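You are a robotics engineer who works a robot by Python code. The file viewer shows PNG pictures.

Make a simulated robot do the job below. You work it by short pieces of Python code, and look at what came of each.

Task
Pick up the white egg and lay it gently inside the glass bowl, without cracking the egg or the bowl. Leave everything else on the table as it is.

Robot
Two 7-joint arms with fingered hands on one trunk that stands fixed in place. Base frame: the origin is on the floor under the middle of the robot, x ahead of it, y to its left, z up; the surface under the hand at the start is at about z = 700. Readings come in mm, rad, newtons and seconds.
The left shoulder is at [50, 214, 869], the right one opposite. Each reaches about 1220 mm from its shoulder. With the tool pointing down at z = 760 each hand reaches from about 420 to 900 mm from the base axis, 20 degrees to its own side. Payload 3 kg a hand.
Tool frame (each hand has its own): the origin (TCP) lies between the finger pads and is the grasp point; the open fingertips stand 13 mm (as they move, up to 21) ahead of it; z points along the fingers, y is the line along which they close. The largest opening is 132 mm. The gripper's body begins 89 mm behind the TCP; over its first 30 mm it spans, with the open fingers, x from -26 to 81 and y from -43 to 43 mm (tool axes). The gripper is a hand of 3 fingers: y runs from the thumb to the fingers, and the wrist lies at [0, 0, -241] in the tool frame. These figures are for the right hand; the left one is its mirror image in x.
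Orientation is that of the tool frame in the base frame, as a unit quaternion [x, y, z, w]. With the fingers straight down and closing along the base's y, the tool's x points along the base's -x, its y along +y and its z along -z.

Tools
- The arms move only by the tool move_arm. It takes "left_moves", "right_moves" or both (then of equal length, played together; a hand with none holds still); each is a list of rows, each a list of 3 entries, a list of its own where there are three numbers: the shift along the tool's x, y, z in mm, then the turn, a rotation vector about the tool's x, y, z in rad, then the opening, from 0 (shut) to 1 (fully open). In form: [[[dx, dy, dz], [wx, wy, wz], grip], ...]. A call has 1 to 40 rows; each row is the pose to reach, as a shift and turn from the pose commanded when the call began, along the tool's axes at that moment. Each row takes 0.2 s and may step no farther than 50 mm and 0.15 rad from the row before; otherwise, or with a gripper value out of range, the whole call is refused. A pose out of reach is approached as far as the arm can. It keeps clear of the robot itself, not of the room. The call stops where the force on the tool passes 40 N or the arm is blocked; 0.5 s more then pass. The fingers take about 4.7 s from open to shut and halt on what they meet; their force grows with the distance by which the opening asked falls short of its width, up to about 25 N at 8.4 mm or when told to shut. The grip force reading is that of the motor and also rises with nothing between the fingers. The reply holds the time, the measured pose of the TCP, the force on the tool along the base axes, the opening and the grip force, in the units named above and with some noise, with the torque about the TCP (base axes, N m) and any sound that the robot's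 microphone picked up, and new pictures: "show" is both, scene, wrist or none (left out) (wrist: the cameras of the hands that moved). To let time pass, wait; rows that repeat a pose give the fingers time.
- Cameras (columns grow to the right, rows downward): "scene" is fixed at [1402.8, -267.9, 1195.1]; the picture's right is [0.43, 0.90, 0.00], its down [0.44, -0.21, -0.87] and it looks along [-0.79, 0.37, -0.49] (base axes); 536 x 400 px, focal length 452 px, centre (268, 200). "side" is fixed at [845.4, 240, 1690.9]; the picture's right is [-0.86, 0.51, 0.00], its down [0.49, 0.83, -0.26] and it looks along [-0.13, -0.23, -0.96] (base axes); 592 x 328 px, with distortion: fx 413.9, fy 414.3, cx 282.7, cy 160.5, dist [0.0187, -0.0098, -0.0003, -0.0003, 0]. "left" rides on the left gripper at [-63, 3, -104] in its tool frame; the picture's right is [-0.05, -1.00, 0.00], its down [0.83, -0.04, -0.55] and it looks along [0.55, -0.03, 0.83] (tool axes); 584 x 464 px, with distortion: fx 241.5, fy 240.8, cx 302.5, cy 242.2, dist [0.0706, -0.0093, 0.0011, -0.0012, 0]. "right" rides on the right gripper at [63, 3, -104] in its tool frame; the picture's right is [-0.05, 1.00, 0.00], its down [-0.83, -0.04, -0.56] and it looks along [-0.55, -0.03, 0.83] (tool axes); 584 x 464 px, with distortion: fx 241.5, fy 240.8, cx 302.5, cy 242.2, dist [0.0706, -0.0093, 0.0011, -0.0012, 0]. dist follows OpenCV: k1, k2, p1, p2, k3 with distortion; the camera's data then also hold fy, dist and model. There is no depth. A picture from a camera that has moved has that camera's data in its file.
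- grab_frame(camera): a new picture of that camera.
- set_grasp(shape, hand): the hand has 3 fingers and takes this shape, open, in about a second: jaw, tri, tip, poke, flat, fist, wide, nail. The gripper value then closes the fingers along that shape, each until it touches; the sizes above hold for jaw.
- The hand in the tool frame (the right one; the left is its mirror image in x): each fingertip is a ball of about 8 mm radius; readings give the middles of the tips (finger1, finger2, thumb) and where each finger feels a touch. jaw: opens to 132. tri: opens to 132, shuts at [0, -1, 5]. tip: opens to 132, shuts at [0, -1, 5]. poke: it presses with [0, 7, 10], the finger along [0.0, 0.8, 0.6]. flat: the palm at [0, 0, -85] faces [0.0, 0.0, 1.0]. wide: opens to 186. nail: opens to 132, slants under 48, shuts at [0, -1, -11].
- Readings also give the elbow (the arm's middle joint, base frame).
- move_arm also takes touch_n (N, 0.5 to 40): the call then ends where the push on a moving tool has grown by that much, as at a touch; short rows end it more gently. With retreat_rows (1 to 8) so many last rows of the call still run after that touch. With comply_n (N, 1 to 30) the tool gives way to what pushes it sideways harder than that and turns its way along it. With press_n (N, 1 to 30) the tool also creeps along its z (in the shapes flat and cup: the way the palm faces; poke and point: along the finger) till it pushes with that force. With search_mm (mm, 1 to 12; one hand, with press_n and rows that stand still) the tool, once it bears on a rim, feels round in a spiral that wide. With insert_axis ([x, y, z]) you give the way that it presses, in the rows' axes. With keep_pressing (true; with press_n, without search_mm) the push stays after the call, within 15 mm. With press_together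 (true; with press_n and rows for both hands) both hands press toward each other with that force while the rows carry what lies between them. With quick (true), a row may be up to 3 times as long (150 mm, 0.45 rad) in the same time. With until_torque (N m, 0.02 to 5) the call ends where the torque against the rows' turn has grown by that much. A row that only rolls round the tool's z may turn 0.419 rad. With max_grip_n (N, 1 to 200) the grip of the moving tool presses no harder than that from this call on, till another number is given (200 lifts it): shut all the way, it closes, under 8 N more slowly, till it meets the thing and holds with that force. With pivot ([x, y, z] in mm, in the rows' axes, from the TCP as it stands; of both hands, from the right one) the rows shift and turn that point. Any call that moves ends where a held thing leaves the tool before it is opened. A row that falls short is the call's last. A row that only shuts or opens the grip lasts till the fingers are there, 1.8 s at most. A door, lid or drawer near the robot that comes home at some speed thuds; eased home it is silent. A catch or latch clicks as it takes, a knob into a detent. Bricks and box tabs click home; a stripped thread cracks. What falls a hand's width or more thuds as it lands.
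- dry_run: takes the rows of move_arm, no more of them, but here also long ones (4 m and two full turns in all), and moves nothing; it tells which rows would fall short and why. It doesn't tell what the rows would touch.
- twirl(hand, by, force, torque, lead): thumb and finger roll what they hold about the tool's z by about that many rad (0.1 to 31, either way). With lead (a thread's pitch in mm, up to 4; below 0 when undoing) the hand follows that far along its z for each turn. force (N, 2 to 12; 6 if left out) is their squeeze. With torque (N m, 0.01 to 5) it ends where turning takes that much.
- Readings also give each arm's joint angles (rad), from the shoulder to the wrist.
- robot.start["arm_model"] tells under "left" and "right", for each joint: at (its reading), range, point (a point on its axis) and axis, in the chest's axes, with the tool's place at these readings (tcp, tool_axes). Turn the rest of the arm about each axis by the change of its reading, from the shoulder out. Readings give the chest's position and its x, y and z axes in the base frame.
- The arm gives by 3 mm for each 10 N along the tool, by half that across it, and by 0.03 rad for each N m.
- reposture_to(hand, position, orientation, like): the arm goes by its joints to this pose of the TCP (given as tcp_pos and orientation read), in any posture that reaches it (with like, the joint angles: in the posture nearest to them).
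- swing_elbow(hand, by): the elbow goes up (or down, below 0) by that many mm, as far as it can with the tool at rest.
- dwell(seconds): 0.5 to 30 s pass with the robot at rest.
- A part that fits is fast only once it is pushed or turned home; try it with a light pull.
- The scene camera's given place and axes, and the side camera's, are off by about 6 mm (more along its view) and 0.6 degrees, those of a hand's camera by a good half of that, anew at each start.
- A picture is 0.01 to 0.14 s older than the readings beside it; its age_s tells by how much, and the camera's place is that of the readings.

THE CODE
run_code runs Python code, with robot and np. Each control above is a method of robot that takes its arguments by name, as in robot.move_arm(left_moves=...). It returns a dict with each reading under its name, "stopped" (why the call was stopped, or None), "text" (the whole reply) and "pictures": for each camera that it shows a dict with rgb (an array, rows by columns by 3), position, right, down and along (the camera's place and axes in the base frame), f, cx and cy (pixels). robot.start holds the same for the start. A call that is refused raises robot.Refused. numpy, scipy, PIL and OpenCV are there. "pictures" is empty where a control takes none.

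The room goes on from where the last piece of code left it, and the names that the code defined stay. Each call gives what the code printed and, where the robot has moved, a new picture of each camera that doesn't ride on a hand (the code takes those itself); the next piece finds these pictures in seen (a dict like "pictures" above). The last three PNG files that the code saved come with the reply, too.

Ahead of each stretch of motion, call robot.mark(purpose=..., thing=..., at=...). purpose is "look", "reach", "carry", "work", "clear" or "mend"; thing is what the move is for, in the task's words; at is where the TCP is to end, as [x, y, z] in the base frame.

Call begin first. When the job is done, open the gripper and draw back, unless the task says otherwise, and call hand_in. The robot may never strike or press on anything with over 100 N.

Request:
begin()

```text
The code runs in /workdir/runs/start0.
clock: 0.0
left_tcp_pos: [645.3, 377.7, 1018.7]
left_orientation: [-0.096, 0.995, 0.0, 0.001]
left_ft_force: [-0.2, 0.2, 0.2]
left_ft_torque: [0.0, -0.02, -0.03]
left_grip_width: 132.0
left_grip_force: 0.0
left_shape: jaw
left_fingertips: [[-12.5, 74.1, 5.0], [11.2, 73.9, 4.3], [0.5, -74.6, 4.0]]
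left_joint angles: [0.276, 0.204, -0.005, 0.258, 0.009, 0.499, 1.491]
left_elbow: [412.0, 313.4, 1378.0]
right_tcp_pos: [605.6, -175.5, 939.1]
right_orientation: [-0.095, 0.995, 0.0, 0.0]
right_ft_force: [0.9, 0.8, 0.7]
right_ft_torque: [0.0, 0.01, -0.01]
right_grip_width: 131.7
right_grip_force: 0.1
right_shape: jaw
right_fingertips: [[11.9, 73.5, 5.4], [-11.4, 73.9, 4.5], [-0.2, -74.9, 3.9]]
right_joint angles: [-0.04, 0.164, -0.03, 0.38, 0.058, 0.375, -1.717]
right_elbow: [401.9, -182.0, 1367.0]
chest position: [0.5, -0.5, 953.9]
chest axes: [[1.0, 0.0, 0.0], [0.0, 1.0, 0.0], [0.0, 0.0, 1.0]]
at 0 s; pictures: scene, side
```

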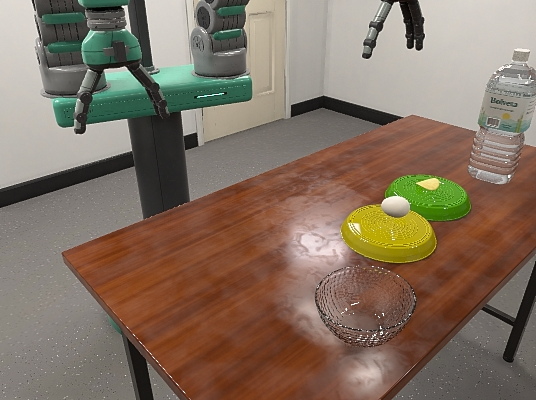

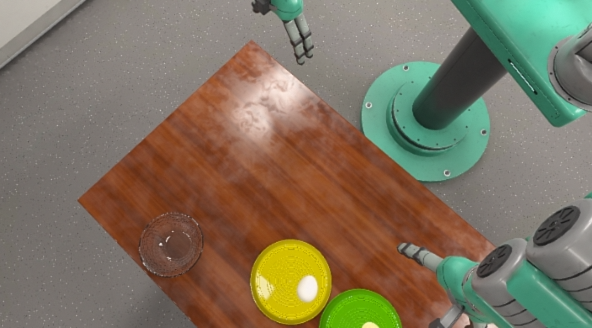

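```python
from PIL import Image
import cv2
print(robot.start.keys())
print(robot.start['arm_model'])
P={}
for c in ['scene','side','left','right']:
    r=robot.grab_frame(camera=c)
    print(r.keys())
    p=r['pictures'][c];P[c]=p
    print(c,{k:v for k,v in p.items() if k!='rgb'})
def save(rgb,name,box=None,s=2):
    im=Image.fromarray(np.asarray(rgb).astype(np.uint8))
    if box: im=im.crop(box)
    im=im.resize((int(im.width*s),int(im.height*s)),Image.BICUBIC); im.save(name)
save(P['scene']['rgb'],'a.png',(290,150,490,360),5)
save(P['side']['rgb'],'b.png',(120,190,420,328),4)
save(P['left']['rgb'],'c.png',None,2)
```

```text
dict_keys(['stopped', 'text', 'clock', 'left_tcp_pos', 'left_orientation', 'left_ft_force', 'left_ft_torque', 'left_grip_width', 'left_grip_force', 'left_shape', 'left_fingertips', 'left_joint angles', 'left_elbow', 'right_tcp_pos', 'right_orientation', 'right_ft_force', 'right_ft_torque', 'right_grip_width', 'right_grip_force', 'right_shape', 'right_fingertips', 'right_joint angles', 'right_elbow', 'chest position', 'chest axes', 'pictures', 'arm_model'])
{'left': {'at': [0.27663, 0.20455, -0.00559, 0.25779, 0.00908, 0.49882, 1.49103], 'range': [[-2.46091, 2.46091], [-0.41888, 0.64577], [-0.62832, 0.62832], [-0.29671, 0.64577], [-2.86234, 2.86234], [-0.68068, 0.68068], [-3.00197, 3.00197]], 'point': [[50.0, 213.8, -85.0], [93.8, 226.2, 143.7], [177.8, 249.6, 267.6], [413.9, 313.5, 424.5], [486.7, 333.8, 418.9], [645.9, 378.0, 306.5], [645.9, 378.0, 246.5]], 'axis': [[0.0, 0.0, 1.0], [-0.8193, 2.886, 0.0], [-1.5731, -0.4466, 1.1515], [-1.068, 3.8546, 0.036], [-0.9609, -0.2669, 0.074], [-0.803, 2.8905, -0.0001], [-0.0005, -0.0001, 1.0]], 'slides': [False, False, False, False, False, False, False], 'tcp': [646.0, 378.0, 65.1], 'tool_axes': [[-0.9818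, -0.19, -0.0005], [-0.19, 0.9818, 0.0], [0.0005, 0.0001, -1.0]]}, 'right': {'at': [-0.04084, 0.16424, -0.02985, 0.38031, 0.05829, 0.37594, -1.71793], 'range': [[-2.46091, 2.46091], [-0.41888, 0.64577], [-0.62832, 0.62832], [-0.29671, 0.64577], [-2.86234, 2.86234], [-0.68068, 0.68068], [-3.00197, 3.00197]], 'point': [[50.0, -213.7, -85.0], [86.8, -212.2, 146.5], [158.3, -207.1, 279.9], [398.8, -183.3, 413.9], [467.1, -180.3, 381.5], [605.7, -174.2, 227.6], [605.7, -174.2, 167.6]], 'axis': [[0.0, 0.0, -1.0], [-0.1224, 2.9975, 0.0], [1.7608, 0.0719, -0.9458], [-0.2758, 3.9849, -0.2104], [0.9027, 0.0398, -0.4285], [-0.1323, 2.9971, -0.0001], [0.0002, 0.0, -1.0]], 'slides': [False, False, False, False, False, False, False], 'tcp': [605.8, -174.2, -13.7], 'tool_axes': [[-0.9818, -0.19, -0.0002], [-0.19, 0.9818, -0.0001], [0.0002, 0.0, -1.0]]}}
dict_keys(['stopped', 'text', 'taken', 'pictures'])
scene {'position': array([1402.8, -267.9, 1195.1]), 'right': array([0.4279, 0.9038, 0.    ]), 'down': array([ 0.4397, -0.2081, -0.8737]), 'along': array([-0.7897,  0.3738, -0.4864]), 'f': 452.2, 'cx': 268.0, 'cy': 200.0, 'age_s': 0.062}
dict_keys(['stopped', 'text', 'taken', 'pictures'])
side {'position': array([ 845.4,  240. , 1690.9]), 'right': array([-0.8617,  0.5074,  0.    ]), 'down': array([ 0.4894,  0.8311, -0.264 ]), 'along': array([-0.134 , -0.2275, -0.9645]), 'f': 413.9, 'cx': 282.7, 'cy': 160.5, 'fy': 414.3, 'dist': array([ 0.0187, -0.0098, -0.0003, -0.0003,  0.    ]), 'model': 'radial', 'age_s': 0.101}
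dict_keys(['stopped', 'text', 'taken', 'pictures'])
left {'position': array([ 708.1,  394.3, 1123.1]), 'right': array([ 2.392e-01, -9.710e-01, -1.000e-04]), 'down': array([-0.8086, -0.1993,  0.5535]), 'along': array([-0.5375, -0.1323, -0.8329]), 'f': 241.5, 'cx': 302.5, 'cy': 242.2, 'fy': 240.8, 'dist': array([ 0.0706, -0.0093,  0.0011, -0.0012,  0.    ]), 'model': 'radial', 'age_s': 0.019}
dict_keys(['stopped', 'text', 'taken', 'pictures'])
right {'position': array([ 543.6, -182.1, 1043.8]), 'right': array([-1.400e-01,  9.901e-01,  2.000e-04]), 'down': array([0.8228, 0.1162, 0.5565]), 'along': array([ 0.5509,  0.078 , -0.8309]), 'f': 241.5, 'cx': 302.5, 'cy': 242.2, 'fy': 240.8, 'dist': array([ 0.0706, -0.0093,  0.0011, -0.0012,  0.    ]), 'model': 'radial', 'age_s': 0.024}
at 0 s; pictures: a.png, b.png, c.png
```

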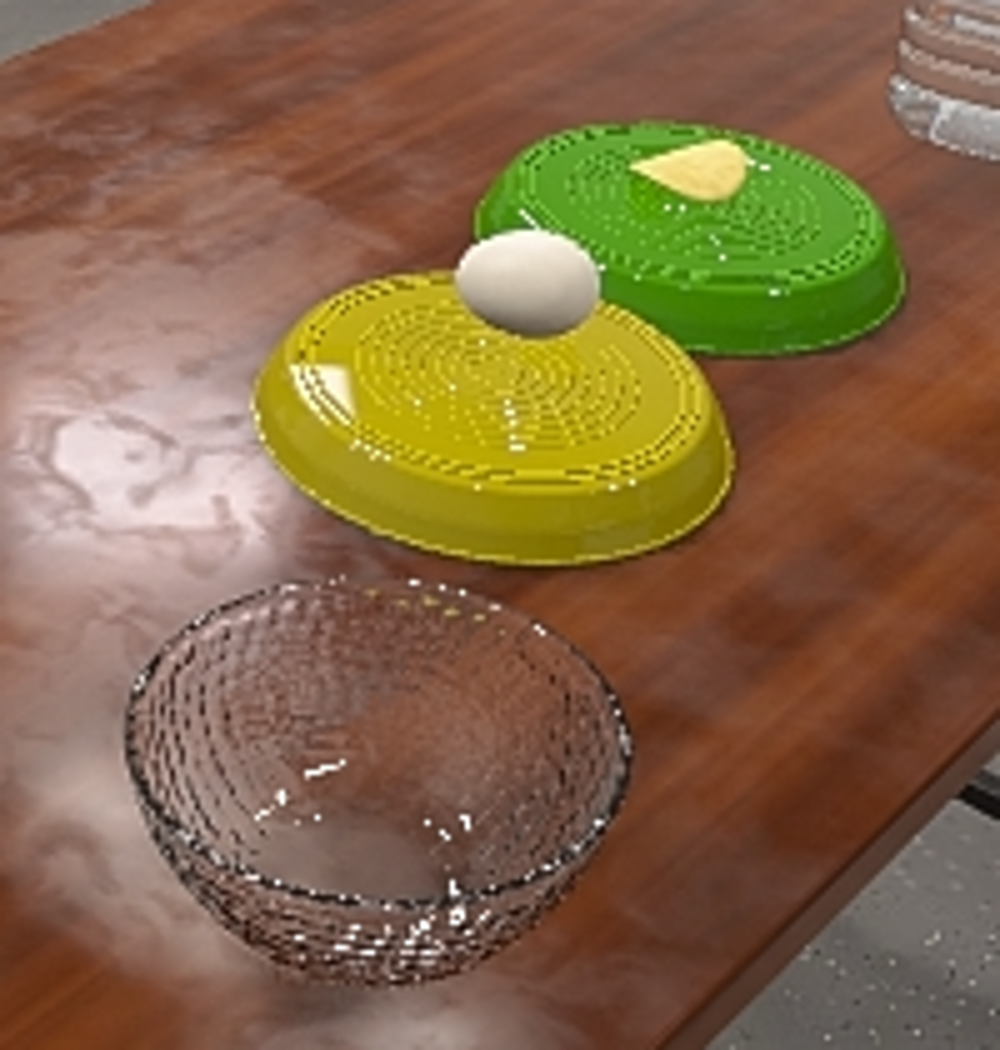

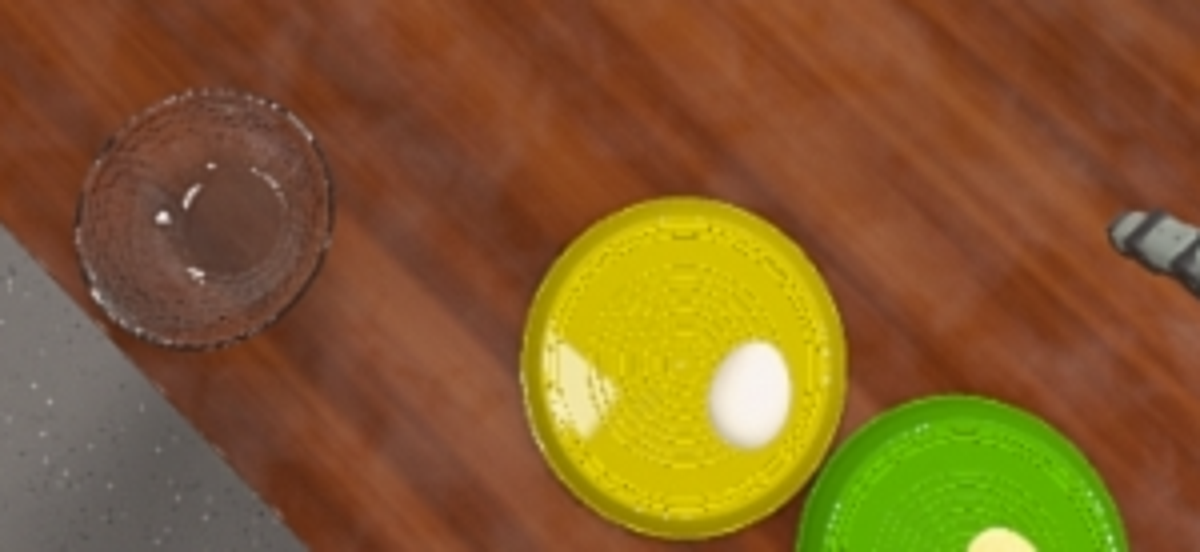

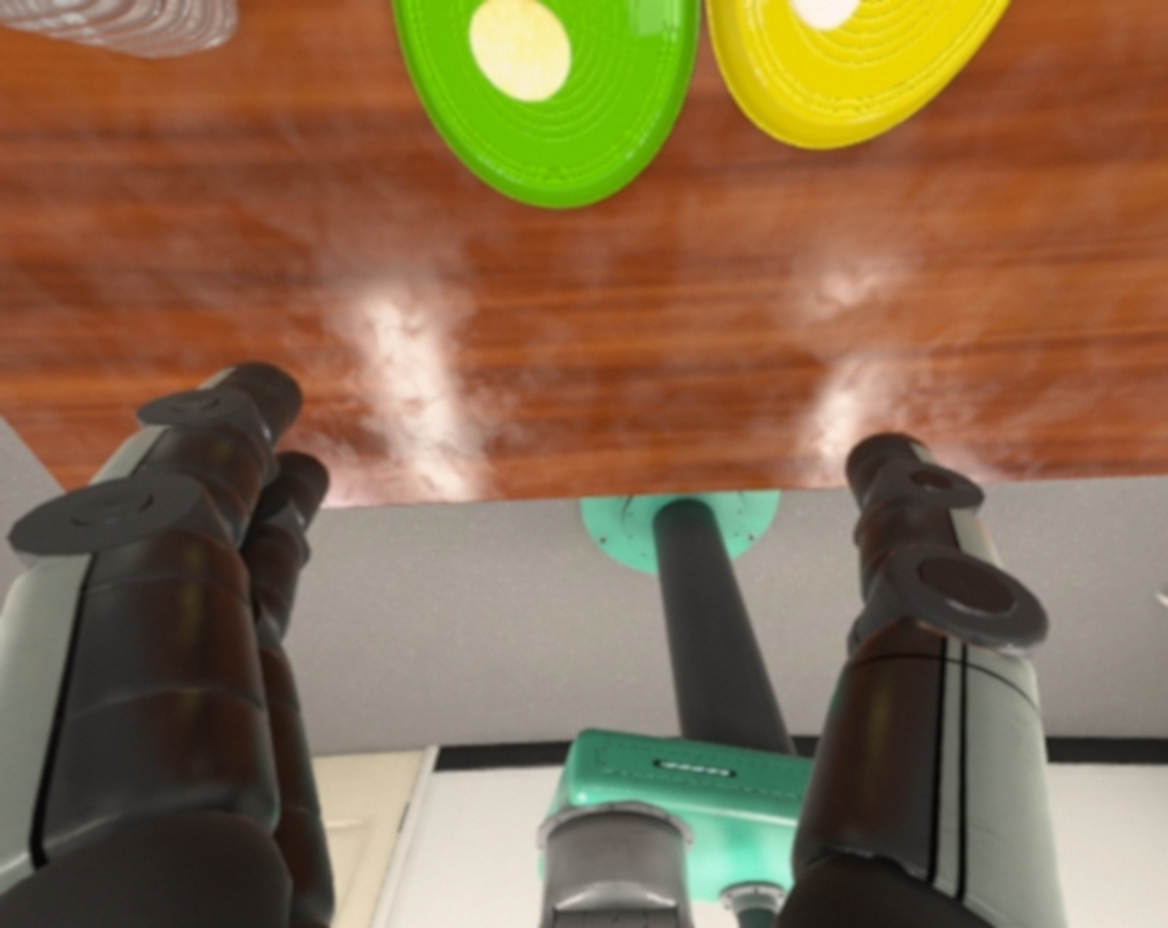

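```python
from scipy.spatial.transform import Rotation as Rot
from scipy.optimize import least_squares
def Kd(p):
    K=np.array([[p['f'],0,p['cx']],[0,p.get('fy',p['f']),p['cy']],[0,0,1.]])
    return K,np.array(p.get('dist',np.zeros(5)),float)
def Rc(p): return np.array([p['right'],p['down'],p['along']])
def ray(p,uv):
    K,d=Kd(p)
    n=cv2.undistortPoints(np.array(uv,float).reshape(1,1,2),K,d).ravel()
    v=Rc(p).T@np.array([n[0],n[1],1]); return np.array(p['position']),v/np.linalg.norm(v)
def proj(p,X):
    X=np.atleast_2d(X).astype(float);K,d=Kd(p)
    c=(X-p['position'])@Rc(p).T
    return cv2.projectPoints(c,np.zeros(3),np.zeros(3),K,d)[0].reshape(-1,2)
def onz(p,uv,z):
    o,v=ray(p,uv);return o+v*(z-o[2])/v[2]
def tri(rs):
    A=np.zeros((3,3));b=np.zeros(3)
    for o,v in rs:
        M=np.eye(3)-np.outer(v,v);A+=M;b+=M@o
    X=np.linalg.solve(A,b)
    return X,[np.linalg.norm(np.cross(X-o,v)) for o,v in rs]
np.set_printoptions(precision=3,suppress=True)
eg_sc=(290+528/5-.5,150+283/5-.5); eg_si=(120+750/4-.5,190+395/4-.5)
print(tri([ray(P['scene'],eg_sc),ray(P['side'],eg_si)]))
print(tri([ray(P['scene'],(290+379/5-.5,150+735/5-.5)),ray(P['side'],(120+205/4-.5,190+220/4-.5))]))
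print('corner',tri([ray(P['scene'],(62.5,252)),ray(P['side'],(251,40))]))
save(P['right']['rgb'],'c.png',None,2)
save(P['scene']['rgb'],'a.png',None,2)
save(P['side']['rgb'],'b.png',None,2)
```

```text
(array([813.408, 290.53 , 751.41 ]), [np.float64(2.340917187521584), np.float64(2.340917187521536)])
(array([1023.362,   62.252,  771.728]), [np.float64(0.7151112742978449), np.float64(0.7151112742977898)])
corner (array([ 612.357, -322.183,  700.673]), [np.float64(3.5074937648975077), np.float64(3.5074937648975872)])
at 0 s; pictures: c.png, a.png, b.png
```

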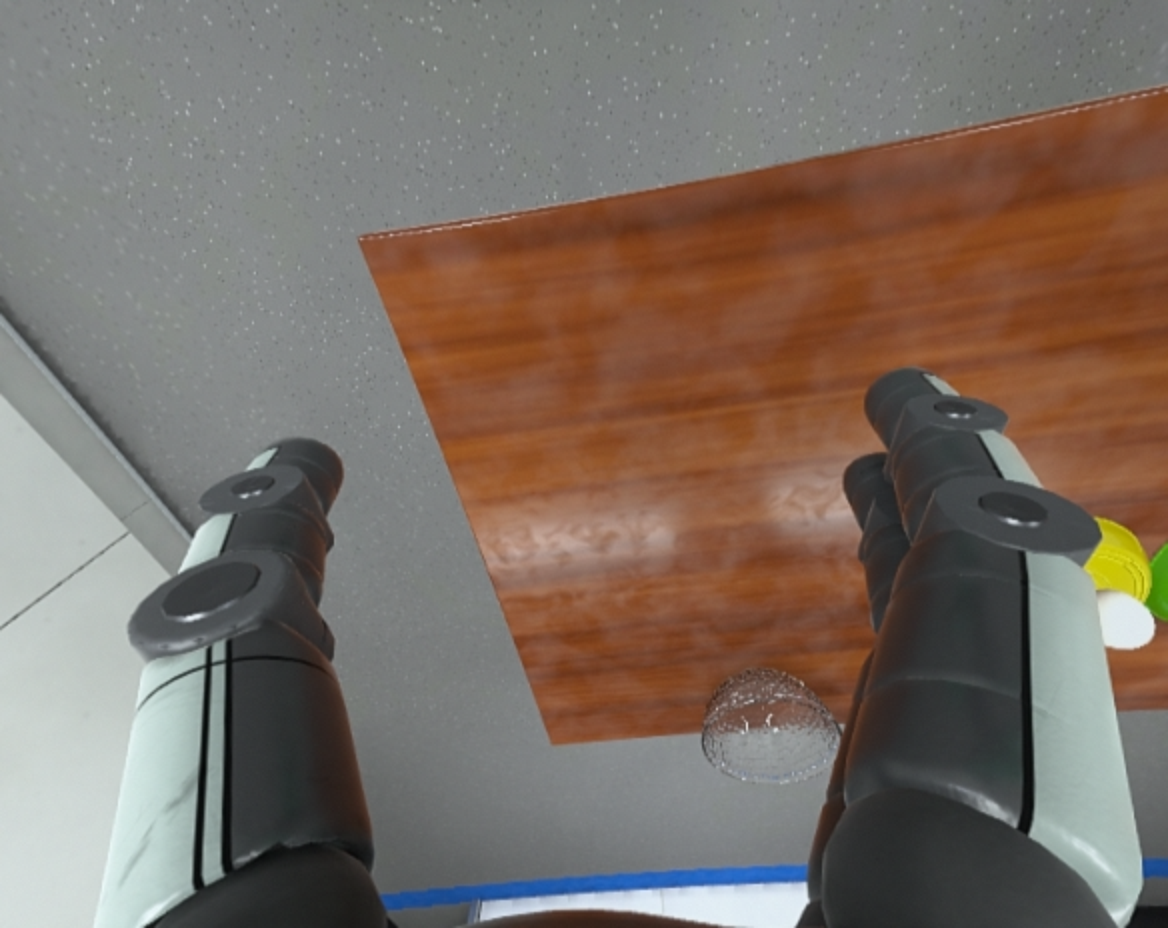

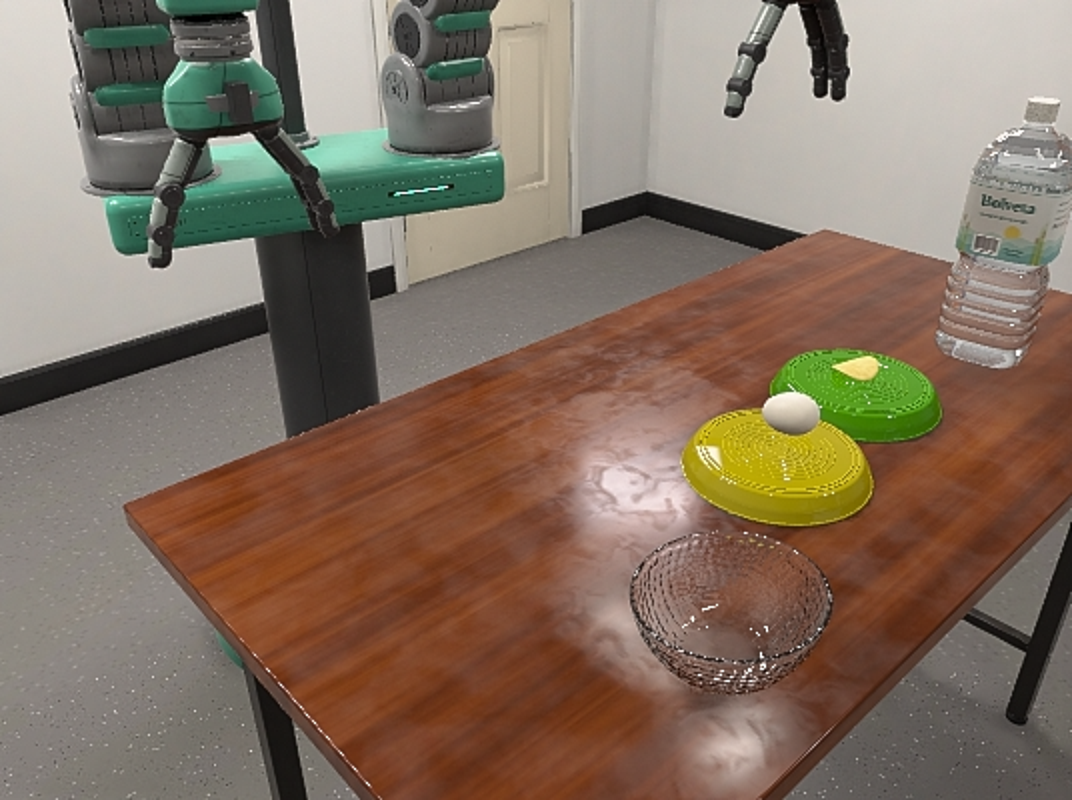

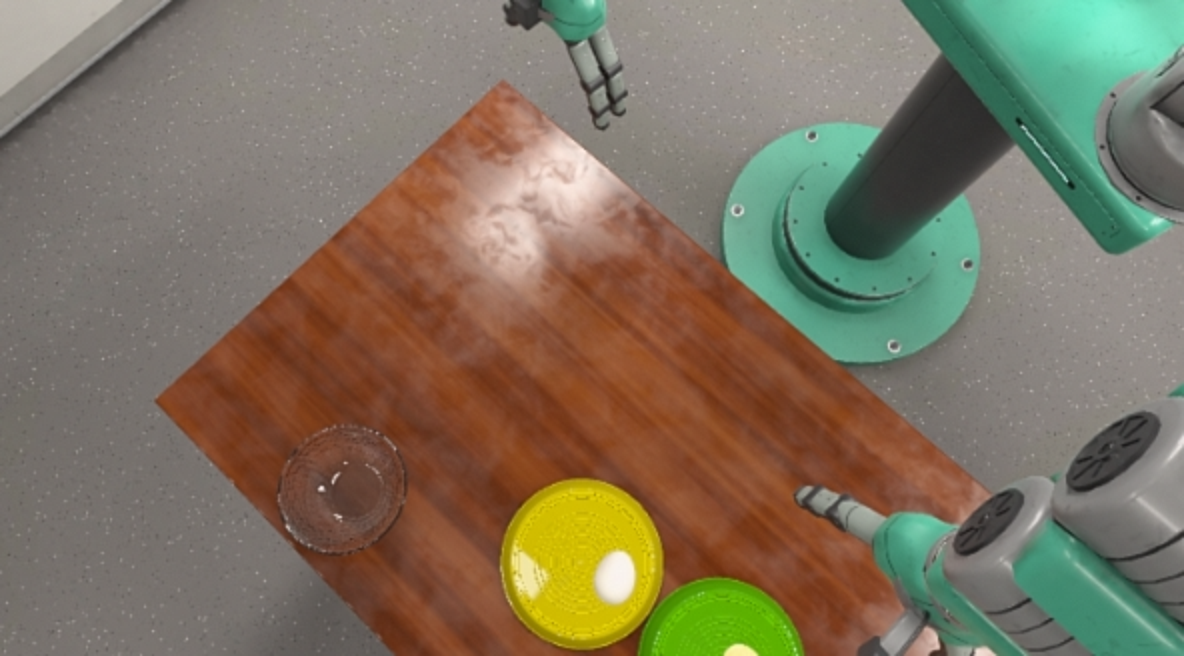

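```python
def avg(c,n=6):
    ims=[]
    for i in range(n):
        p=robot.grab_frame(camera=c)['pictures'][c]; ims.append(p['rgb'].astype(float))
    p=dict(p);p['rgb']=np.mean(ims,0).astype(np.uint8);return p
for c in ['scene','side','left','right']: P[c]=avg(c,4)
def crop_grid(p,box,s,name,pts=None):
    im=np.array(Image.fromarray(p['rgb']).crop(box).resize(((box[2]-box[0])*s,(box[3]-box[1])*s),Image.BICUBIC))
    if pts is not None:
        for u,v in pts:
            cv2.circle(im,(int(round((u+.5-box[0])*s)),int(round((v+.5-box[1])*s))),2,(0,255,255),-1)
    Image.fromarray(im).save(name)
# bowl rim points
rim_sc=np.array([(126,735),(140,680),(180,632),(250,592),(335,578),(415,582),(480,598),(540,628),(600,685),(630,748),(615,808),(570,853),(500,890),(420,906),(330,900),(250,878),(190,840),(145,790)])/5+[290-.5,150-.5]
rim_si=np.array([(78,235),(88,180),(110,142),(160,103),(210,89),(265,100),(310,135),(330,185),(330,235),(305,290),(255,335),(195,350),(135,335),(95,295)])/4+[120-.5,190-.5]
def res(x):
    r=[]
    for c,pts in (('scene',rim_sc),('side',rim_si)):
        for uv in pts:
            X=onz(P[c],uv,x[2]); r.append(np.hypot(*(X[:2]-x[:2]))-x[3])
    return r
s=least_squares(res,[1023,62,770,75]);print(s.x,np.std(s.fun));bowl=s.x
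th=np.linspace(0,2*np.pi,60)
circ=lambda x,y,z,r:np.c_[x+r*np.cos(th),y+r*np.sin(th),z+0*th]
crop_grid(P['right'],(330,310,440,410),8,'c.png',proj(P['right'],circ(*bowl)))
print('bowl floor in side',onz(P['side'],(120+235/4-.5,190+220/4-.5),705), onz(P['side'],(120+185/4-.5,190+220/4-.5),705))
# egg mask
def eggmask(p,uv,R=25,thr=110):
    im=p['rgb'].astype(int)
    m=(im[...,2]>thr).astype(np.uint8)
    n,lab=cv2.connectedComponents(m); return (lab==lab[int(uv[1]),int(uv[0])]).astype(np.uint8)
for c,uv,thr in (('side',eg_si,125),('scene',eg_sc,75)):
    p=P[c];S=8
    x0,y0=int(uv[0])-22,int(uv[1])-22
    im=cv2.resize(p['rgb'][y0:y0+44,x0:x0+44],None,fx=S,fy=S,interpolation=cv2.INTER_CUBIC)
    m=(im[...,2]>thr).astype(np.uint8);n,lab=cv2.connectedComponents(m);m=(lab==lab[22*S,22*S]).astype(np.uint8)
    ct=max(cv2.findContours(m,cv2.RETR_EXTERNAL,cv2.CHAIN_APPROX_NONE)[0],key=len)
    pts=(ct[:,0]+.5)/S-.5+[x0,y0]
    e=cv2.fitEllipse(pts.astype(np.float32));print(c,e)
    d=(np.array([813,290,751])-p['position'])@p['along'];print(np.array(e[1])*d/p['f'])
    if c=='side':
        W=np.array([onz(p,q,751) for q in pts[::4]]);print(cv2.fitEllipse(W[:,:2].astype(np.float32)))
    crop_grid(p,(x0,y0,x0+44,y0+44),16,'a.png' if c=='side' else 'b.png',pts[::10])
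```

```text
[1021.825   61.299  774.061   68.743] 2.0094951023810514
bowl floor in side [1021.747   58.815  705.   ] [1046.812   43.998  705.   ]
side ((307.26055908203125, 288.3528137207031), (19.803770065307617, 26.43439292907715), 11.00423526763916)
[43.038 57.448]
((814.4716186523438, 292.5511474609375), (42.66057586669922, 54.93003845214844), 134.14251708984375)
scene ((395.52264404296875, 204.95103454589844), (21.498783111572266, 30.12596893310547), 98.73068237304688)
[42.328 59.314]
at 0 s; pictures: c.png, a.png, b.png
```

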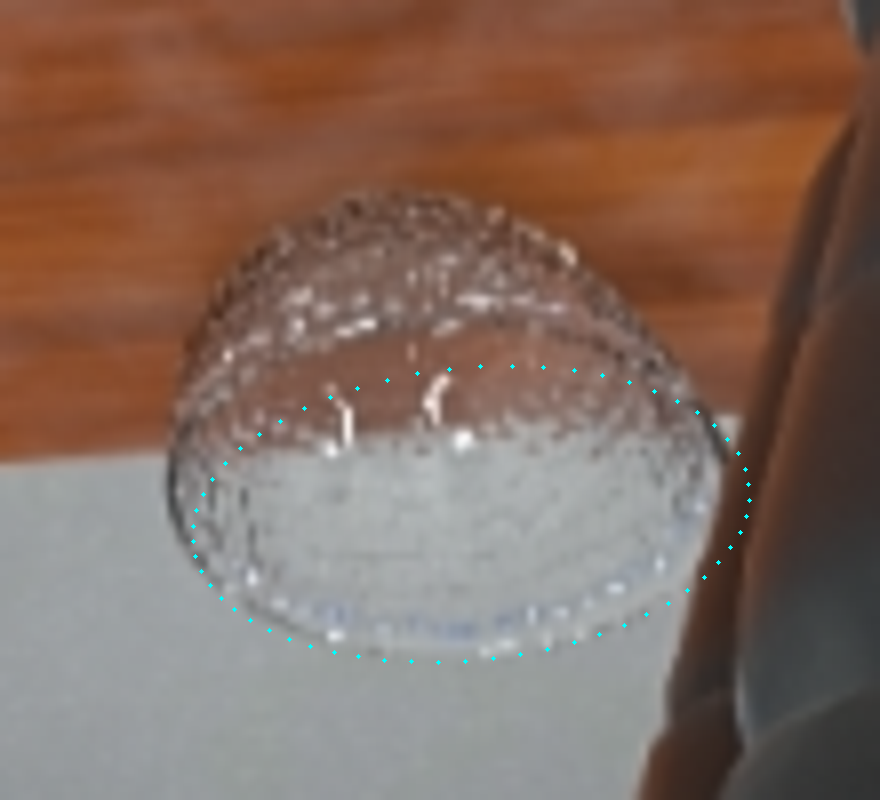

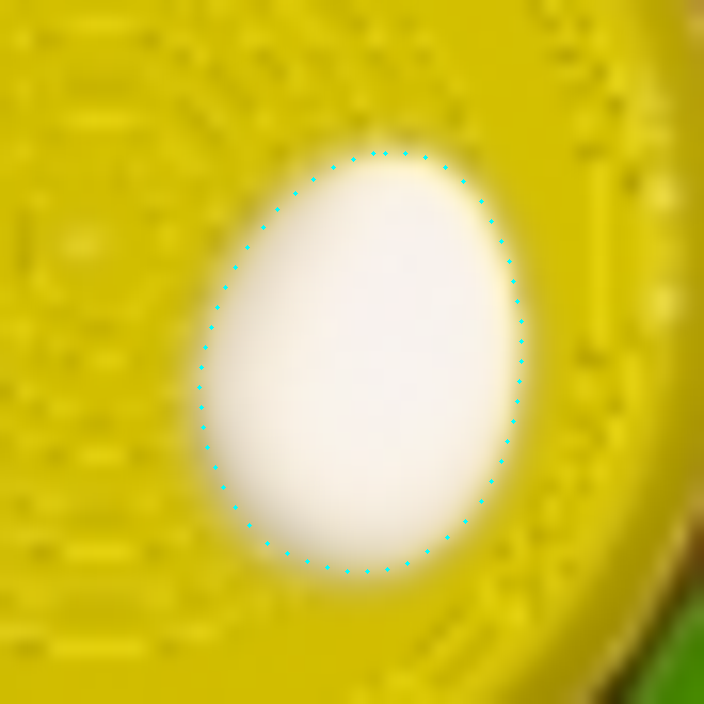

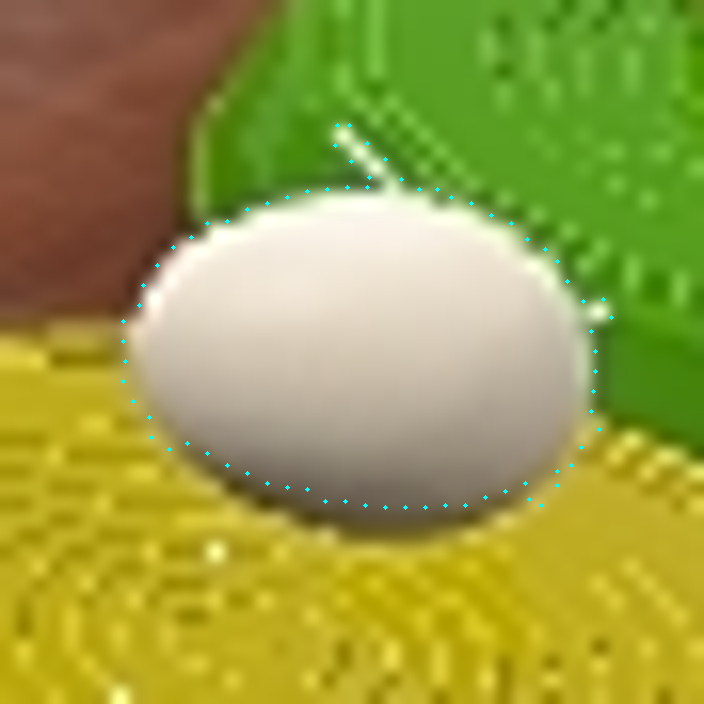

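```python
cmd_p=np.array(robot.start['left_tcp_pos'],float); cmd_R=Rot.from_quat(robot.start['left_orientation'])
R0=Rot.from_matrix(np.diag([-1.,1,-1]))
def ori(yaw,tilt):
    # fingers lean outward along heading yaw by tilt
    return Rot.from_euler('z',yaw,degrees=True)*Rot.from_euler('y',-tilt,degrees=True)*R0
print(ori(0,30).as_matrix())
def row(p,R,g):
    return [list(map(float,cmd_R.inv().apply(np.array(p,float)-cmd_p))),list(map(float,(cmd_R.inv()*R).as_rotvec())),float(g)]
for t in (10,20,25,30,35,40):
    rows=[row([790,270,850],ori(46,t),.6),row([813,290,751],ori(46,t),.6),row([813,290,850],ori(46,t),.3),row([1000,62,830],ori(-9,t),.3),row([1022,60,726],ori(-9,t),.3)]
    r=robot.dry_run(left_moves=rows);print(t,r['text'],'\n')
```

```text
[[-0.866  0.     0.5  ]
 [ 0.     1.     0.   ]
 [-0.5    0.    -0.866]]
10 left hand would fall short: row 4, 5 (row 4: the arm can't take that pose from this posture; short by 158.0 mm and 0.524 rad; no clear posture reaches the last pose from here; it does with the tool turned by [-0.087, -0.524, 0.0] rad about the base axes)
left fingertips at the last pose, as now bent (base frame): [[1046.0, 131.0, 723.0], [1023.0, 135.0, 719.0], [1011.0, -14.0, 722.0]] 

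20 left hand would fall short: row 4, 5 (row 4: the arm can't take that pose from this posture; short by 86.0 mm and 0.279 rad; no clear posture reaches the last pose from here; it does with the tool turned by [-0.087, -0.524, 0.0] rad about the base axes)
left fingertips at the last pose, as now bent (base frame): [[1046.0, 131.0, 725.0], [1024.0, 134.0, 717.0], [1011.0, -14.0, 722.0]] 

25 left hand would fall short: row 4, 5 (row 4: the arm can't take that pose from this posture; short by 48.0 mm and 0.157 rad; no clear posture reaches the last pose from here; it does with the tool turned by [-0.035, -0.262, 0.0] rad about the base axes)
left fingertips at the last pose, as now bent (base frame): [[1046.0, 131.0, 726.0], [1025.0, 134.0, 716.0], [1012.0, -15.0, 722.0]] 

30 left hand would fall short: row 4, 5 (row 4: the arm can't take that pose from this posture; short by 13.0 mm and 0.035 rad; no clear posture reaches the last pose from here; it does with the tool turned by [0.122, -0.209, 0.087] rad about the base axes)
left fingertips at the last pose, as now bent (base frame): [[1046.0, 131.0, 727.0], [1026.0, 134.0, 715.0], [1012.0, -15.0, 722.0]] 

35 left hand would fall short: row 5 (row 5: the arm can't take that pose from this posture; short by 24.0 mm and 0.0 rad; no clear posture reaches the last pose from here; it does with the tool turned by [0.122, -0.209, 0.105] rad about the base axes)
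left fingertips at the last pose, as now bent (base frame): [[1046.0, 131.0, 728.0], [1027.0, 134.0, 715.0], [1012.0, -15.0, 722.0]] 

40 left hand would fall short: row 2 (row 2: joint 3, 7 at its end (1 is at the shoulder); short by 24.0 mm and 0.017 rad; another posture of the arm reaches the last pose)
left fingertips at the last pose, as now bent (base frame): [[1046.0, 131.0, 729.0], [1028.0, 134.0, 714.0], [1013.0, -15.0, 723.0]]
at 0 s; pictures: scene, side
```

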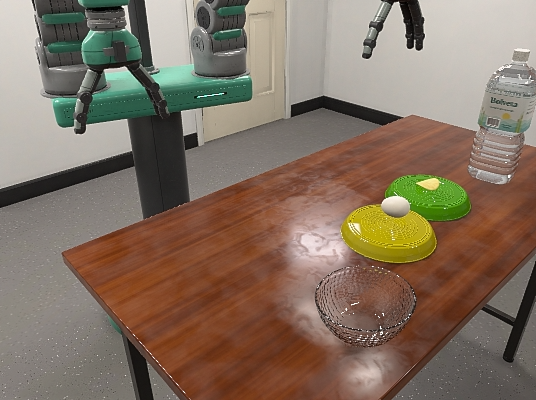

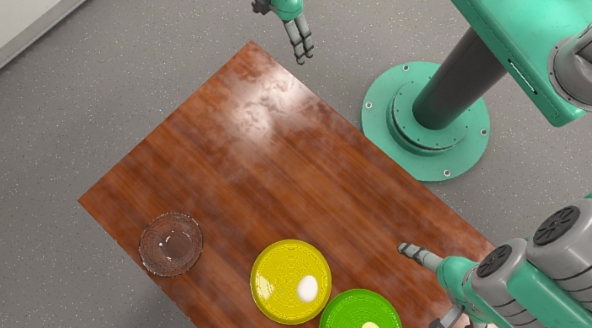

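```python
AM=robot.start['arm_model']['left'];chest=np.array([0,0,954.])
def fk(q,AM=AM):
    R=np.eye(3);t=np.zeros(3);pts=[]
    for i in range(7):
        p=np.array(AM['point'][i]);Ri=Rot.from_rotvec(np.array(AM['axis'][i])*(q[i]-AM['at'][i])).as_matrix()
        pts.append(R@p+t+chest)
        t=R@(p-Ri@p)+t;R=R@Ri
    return R@np.array(AM['tcp'])+t+chest,R@np.array(AM['tool_axes']).T,np.array(pts)
rng=np.array(AM['range'])
def ik(p,R,q0=None):
    q0=np.array(AM['at']) if q0 is None else q0
    def f(q):
        a,b,_=fk(q);return np.r_[a-p,300*(Rot.from_matrix(b)*R.inv()).as_rotvec(),0.3*(q-q0)]
    s=least_squares(f,np.clip(q0,rng[:,0]+1e-3,rng[:,1]-1e-3),bounds=(rng[:,0],rng[:,1]));return s.x,np.linalg.norm(s.fun[:6])
for t in (25,30,33,35,38,40,45):
    q,e=ik(np.array([1022,60,730.]),ori(-9,t));print(t,q,round(e,1),fk(q)[2][[1,3,5]].round().tolist())
def ok(p,R):
    rows=[row([900,150,880],ori(0,35),.3),row(np.array(p)+[-30,0,80],R,.3),row(p,R,.3)]
    r=robot.dry_run(left_moves=rows);return r
r=ok([1022,60,730],ori(-9,38));print(r.keys(),r['text'])
for p in ([1015,60,736],[1022,60,736],[1030,55,738],[1038,55,740]):
    for t in range(33,46):
        r=ok(p,ori(-9,t))
        if 'fall short' not in r['text']: print(p,t);break
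        last=r['text']
    print(last.split('\n')[0])
```

```text
25 [-0.155  0.51  -0.001 -0.032  0.     0.368  1.571] 126.2 [[95.0, 207.0, 1098.0], [514.0, 140.0, 1005.0], [773.0, 99.0, 948.0]]
30 [-0.155  0.514 -0.001 -0.032  0.     0.345  1.571] 114.3 [[95.0, 207.0, 1098.0], [513.0, 140.0, 1000.0], [771.0, 100.0, 939.0]]
33 [-0.155  0.517 -0.001 -0.032  0.     0.33   1.571] 107.6 [[95.0, 207.0, 1098.0], [512.0, 141.0, 996.0], [770.0, 100.0, 933.0]]
35 [-0.155  0.519 -0.001 -0.032  0.     0.32   1.571] 103.3 [[95.0, 207.0, 1098.0], [512.0, 141.0, 994.0], [769.0, 100.0, 929.0]]
38 [-0.155  0.522 -0.001 -0.032  0.     0.305  1.571] 97.1 [[95.0, 207.0, 1098.0], [511.0, 141.0, 990.0], [767.0, 100.0, 923.0]]
40 [-0.154  0.525 -0.001 -0.032  0.     0.295  1.571] 93.2 [[95.0, 207.0, 1098.0], [510.0, 141.0, 987.0], [766.0, 100.0, 919.0]]
45 [-0.154  0.53  -0.001 -0.032  0.     0.268  1.571] 84.4 [[95.0, 207.0, 1098.0], [508.0, 141.0, 980.0], [763.0, 101.0, 907.0]]
dict_keys(['stopped', 'text', 'every row is in reach', 'left fingertips at the last pose, as now bent (base frame)', 'pictures']) every row is in reach
left fingertips at the last pose, as now bent (base frame): [[1046.0, 131.0, 733.0], [1027.0, 134.0, 718.0], [1012.0, -15.0, 726.0]]
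[1015, 60, 736] 35
left hand would fall short: row 3 (row 3: the arm can't take that pose from this posture; short by 10.0 mm and 0.0 rad; no clear posture reaches the last pose from here; it does with the tool turned by [0.122, -0.209, 0.105] rad about the base axes)
[1022, 60, 736] 37
left hand would fall short: row 3 (row 3: the arm can't take that pose from this posture; short by 8.0 mm and 0.0 rad; no clear posture reaches the last pose from here; it does with the tool turned by [0.122, -0.209, 0.105] rad about the base axes)
[1030, 55, 738] 39
left hand would fall short: row 3 (row 3: the arm can't take that pose from this posture; short by 10.0 mm and 0.0 rad; no clear posture reaches the last pose from here; it does with the tool turned by [0.122, -0.209, 0.122] rad about the base axes)
[1038, 55, 740] 41
left hand would fall short: row 3 (row 3: the arm can't take that pose from this posture; short by 10.0 mm and 0.0 rad; no clear posture reaches the last pose from here; it does with the tool turned by [0.105, -0.209, 0.122] rad about the base axes)
at 0 s; pictures: scene, side
```

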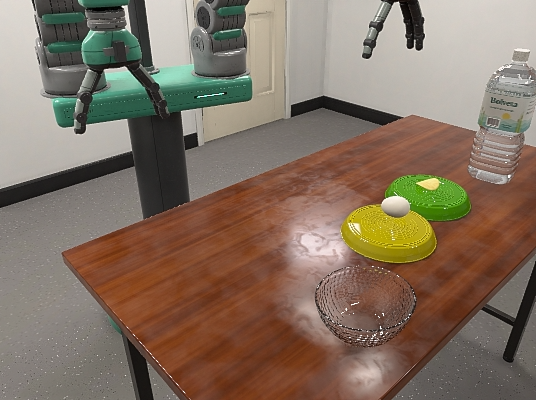

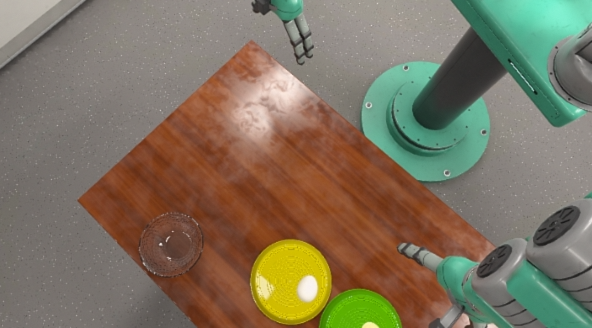

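```python
def toolray(p,uv,tp,tR):
    o,v=ray(p,uv);return tR.inv().apply(o-tp),tR.inv().apply(v)
for uv,x in (((105,510),-23),((190,405),-22),((965,585),-11),((935,480),-10),((262,398),-12),((298,478),12),((885,468),0)):
    o,v=toolray(P['left'],np.array(uv)/2-.5,cmd_p,cmd_R);print(uv,o+v*(x-o[0])/v[0])
rp=np.array(robot.start['right_tcp_pos']);rR=Rot.from_quat(robot.start['right_orientation'])
tips=np.array(robot.start['right_fingertips'])
extra=np.array([[0,0,-85],[-28,0,-85],[-28,0,-138],[0,46,-110],[0,-46,-110]])
crop_grid(P['scene'],(60,0,190,145),7,'a.png',proj(P['scene'],rR.apply(np.r_[tips,extra])+rp))
lt=cmd_R.apply(np.array(robot.start['left_fingertips']))+cmd_p
crop_grid(P['side'],(380,220,520,328),7,'b.png',proj(P['side'],lt))
crop_grid(P['scene'],(350,0,440,70),10,'c.png',proj(P['scene'],lt))
print(proj(P['left'],lt)*2+1)
```

```text
(105, 510) [-23.     66.232 -51.535]
(190, 405) [-22.     78.872 -18.524]
(965, 585) [-11.    -55.145 -47.345]
(935, 480) [-10.    -69.711 -14.258]
(262, 398) [-12.     84.295   7.155]
(298, 478) [12.    84.119  8.801]
(885, 468) [  0.    -73.094   7.182]
[[301.931 402.196]
 [328.994 486.243]
 [896.12  476.266]]
at 0 s; pictures: a.png, b.png, c.png
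```

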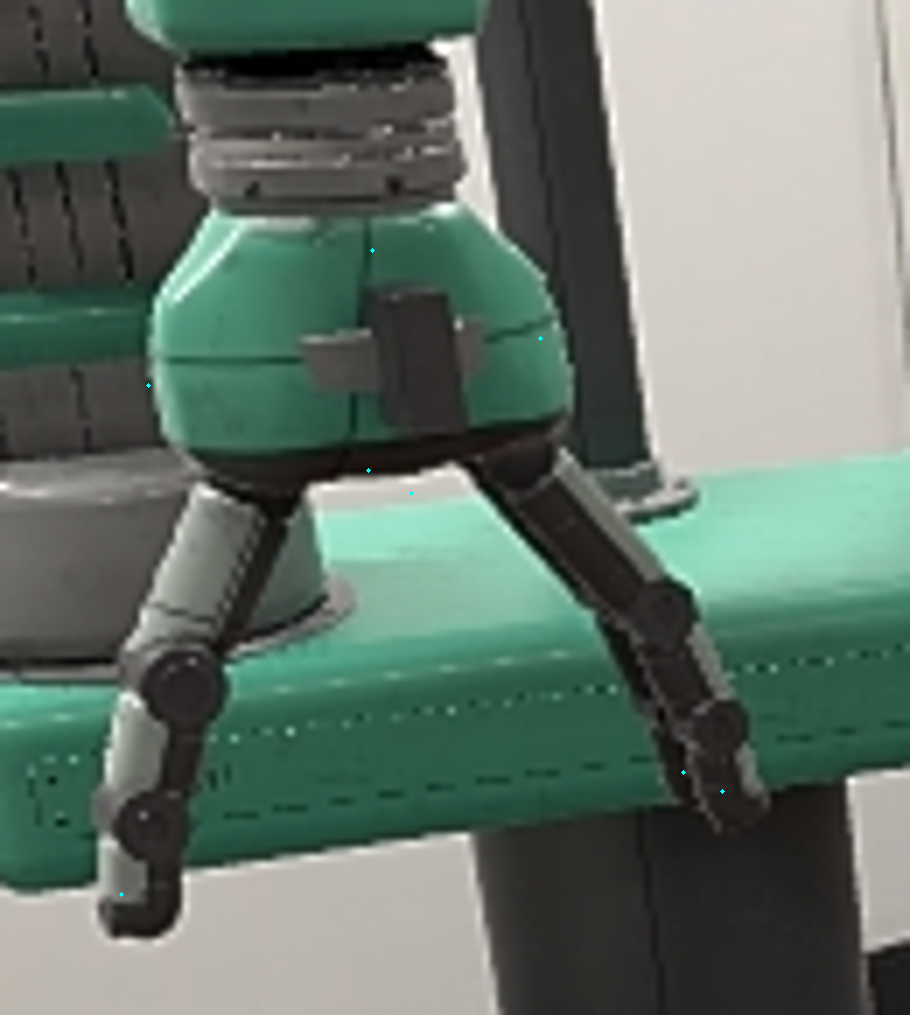

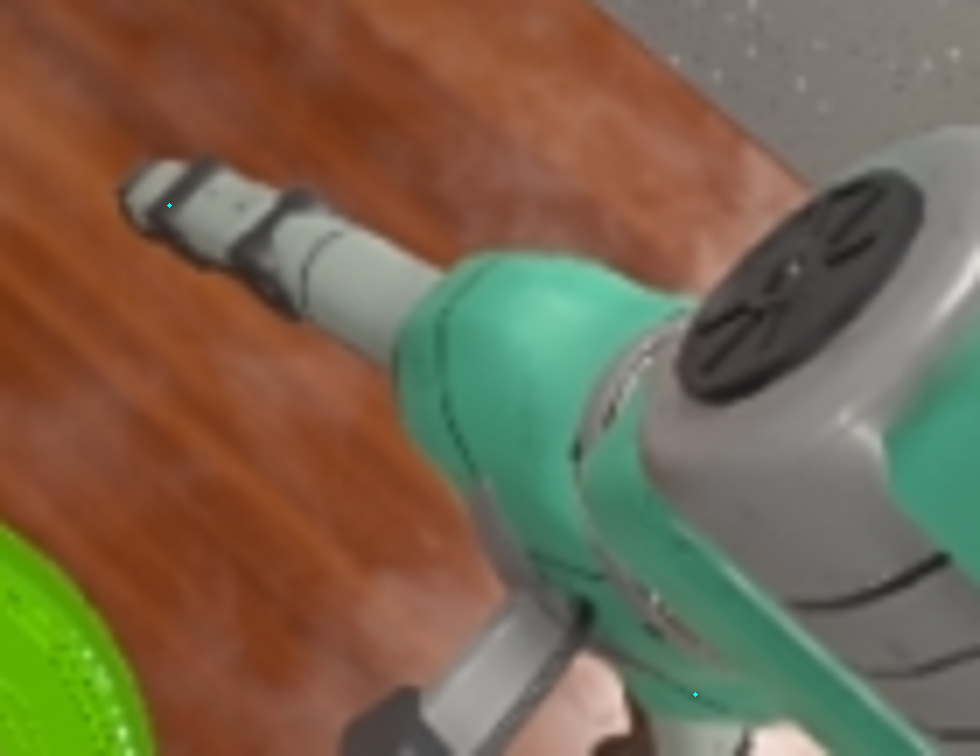

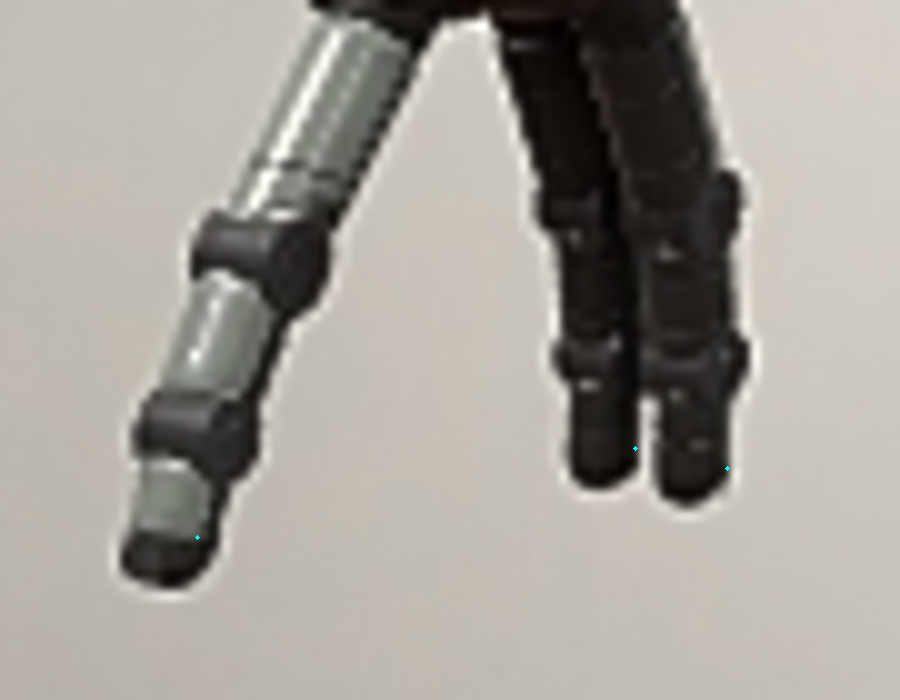

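```python
from scipy.spatial.transform import Slerp
P0={k:dict(v) for k,v in P.items()}
cmd_p=np.array([646.,378,1019.]);cmd_R=Rot.from_matrix(np.array(AM['tool_axes']).T);cmd_g=1.0
start_left=(cmd_p.copy(),cmd_R)
def ease(s): return s*s*(3-2*s)
def line(p,R,g,n,ez=True):
    sl=Slerp([0,1],Rot.concatenate([cmd_R,R]));out=[]
    for i in range(1,n+1):
        s=ease(i/n) if ez else i/n
        out.append((cmd_p+(np.array(p)-cmd_p)*s,sl(s),cmd_g+(g-cmd_g)*i/n))
    return out
def go(path,**kw):
    global cmd_p,cmd_R,cmd_g
    r=robot.move_arm(left_moves=[row(*w) for w in path],**kw)
    cmd_p,cmd_R,cmd_g=np.array(path[-1][0],float),path[-1][1],path[-1][2]
    if r['stopped']:
        cmd_p=np.array(r['left_tcp_pos']);cmd_R=Rot.from_quat(r['left_orientation'])
    print(r['text']);return r
egg=np.array([813.5,291,751.]);Rg=ori(46,30)
pre=egg-Rg.apply([0,0,75])
path=line(pre,Rg,.56,13)
d=robot.dry_run(left_moves=[row(*w) for w in path]+[row(egg-Rg.apply([0,0,8]),Rg,.56)]);print(d['text'])
if 'fall short' not in d['text']:
    robot.mark(purpose='reach',thing='white egg',at=list(map(float,egg-Rg.apply([0,0,8]))))
    r1=go(path)
    P1={c:avg(c,3) for c in ('left','scene','side')}
    save(P1['left']['rgb'],'c.png',None,2)
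```

```text
every row is in reach
left fingertips at the last pose, as now bent (base frame): [[766.0, 349.0, 760.0], [752.0, 334.0, 748.0], [866.0, 237.0, 754.0]]
clock: 3.1
left_tcp_pos: [785.2, 263.7, 815.3]
left_orientation: [-0.377, 0.889, 0.101, 0.239]
left_ft_force: [-1.0, -0.6, -0.1]
left_ft_torque: [-0.01, -0.03, 0.0]
left_grip_width: 77.3
left_grip_force: 0.0
left_shape: jaw
left_fingertips: [[-12.3, 45.0, 6.0], [12.3, 44.6, 4.8], [0.0, -48.4, 4.6]]
left_joint angles: [0.405, 0.279, -0.447, 0.288, 0.094, 0.243, 2.709]
left_elbow: [483.4, 141.4, 1206.1]
right_tcp_pos: [605.6, -175.4, 939.1]
right_orientation: [-0.095, 0.995, 0.0, 0.0]
right_ft_force: [0.8, 0.4, 0.7]
right_ft_torque: [0.03, 0.0, -0.02]
right_grip_width: 131.7
right_grip_force: 0.1
right_shape: jaw
right_fingertips: [[11.9, 73.5, 5.4], [-11.4, 73.9, 4.5], [-0.2, -74.9, 3.9]]
right_joint angles: [-0.04, 0.164, -0.03, 0.38, 0.058, 0.375, -1.717]
right_elbow: [401.9, -182.0, 1367.0]
left joints allow a turn about the tool's z of: [5.934, -0.175]
chest position: [0.5, -0.5, 953.9]
chest axes: [[1.0, 0.0, 0.0], [0.0, 1.0, 0.0], [0.0, 0.0, 1.0]]
at 3 s; pictures: scene, side, c.png
```

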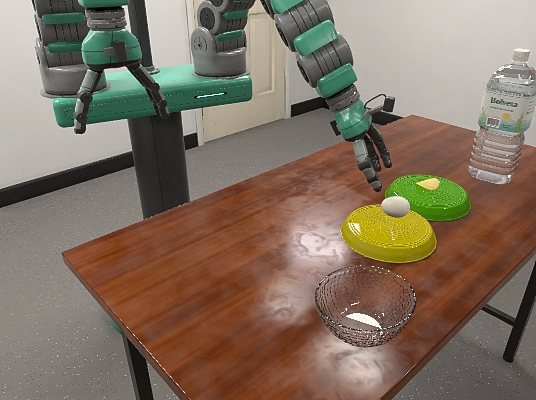

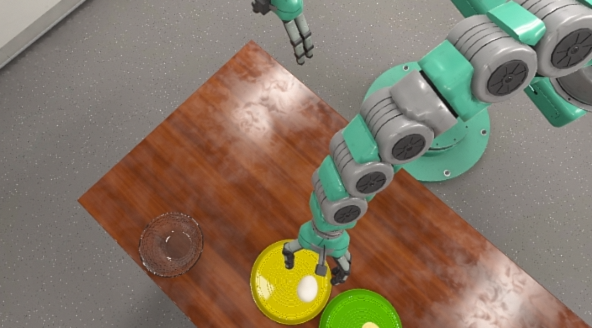

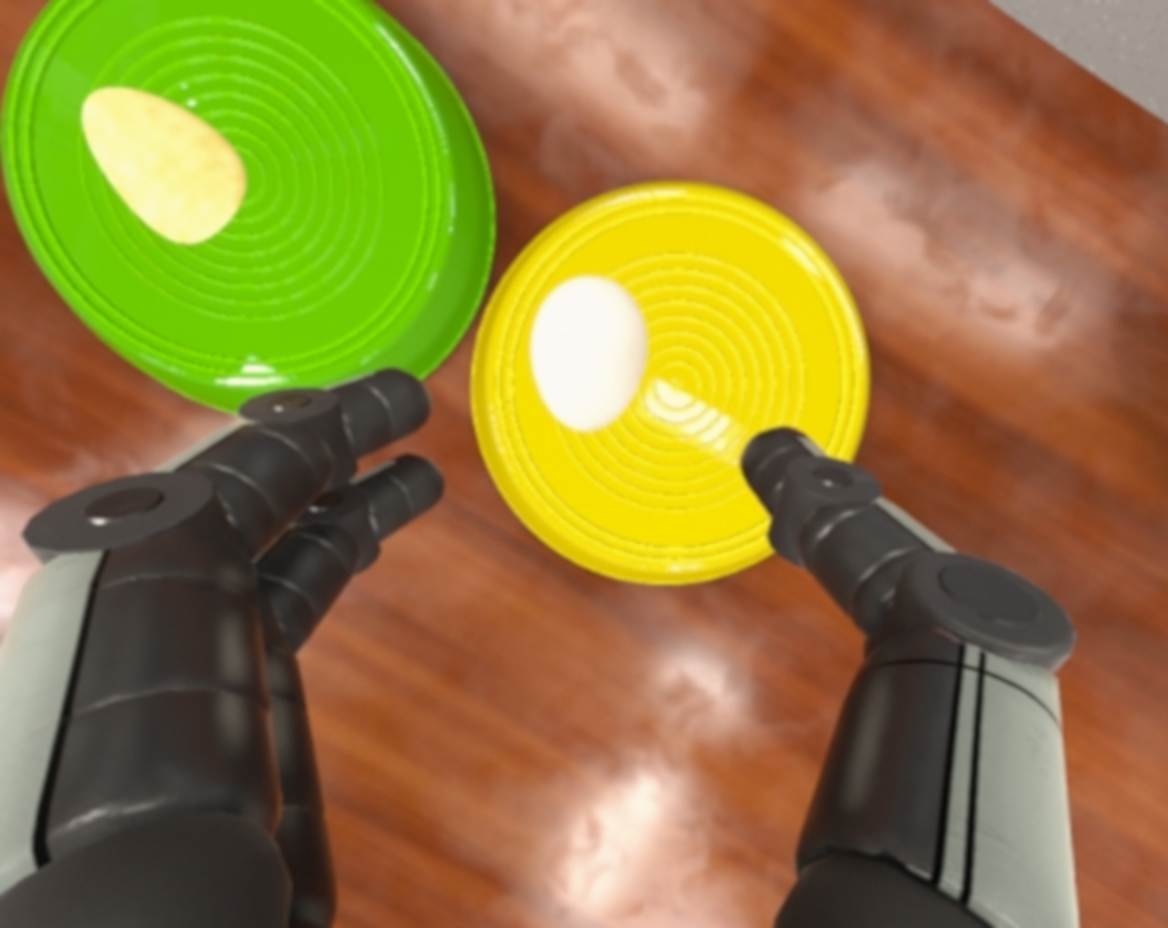

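```python
tp1=np.array(r1['left_tcp_pos']);tR1=Rot.from_quat(r1['left_orientation'])
print({k:v for k,v in P1['left'].items() if k!='rgb'})
lt1=tR1.apply(np.array(r1['left_fingertips']))+tp1
crop_grid(P1['scene'],(320,90,430,230),7,'a.png',proj(P1['scene'],lt1))
crop_grid(P1['side'],(260,210,370,310),9,'b.png',proj(P1['side'],lt1))
crop_grid(P1['scene'],(305,255,425,355),9,'c.png')
print(robot.grab_frame(camera='left')['text'])
```

```text
{'position': array([786.1, 267.9, 936.4]), 'right': array([ 0.75 , -0.661,  0.025]), 'down': array([-0.661, -0.748,  0.067]), 'along': array([-0.025, -0.066, -0.998]), 'f': 241.5, 'cx': 302.5, 'cy': 242.2, 'fy': 240.8, 'dist': array([ 0.071, -0.009,  0.001, -0.001,  0.   ]), 'model': 'radial', 'age_s': 0.015}
taken
at 3 s; pictures: a.png, b.png, c.png
```

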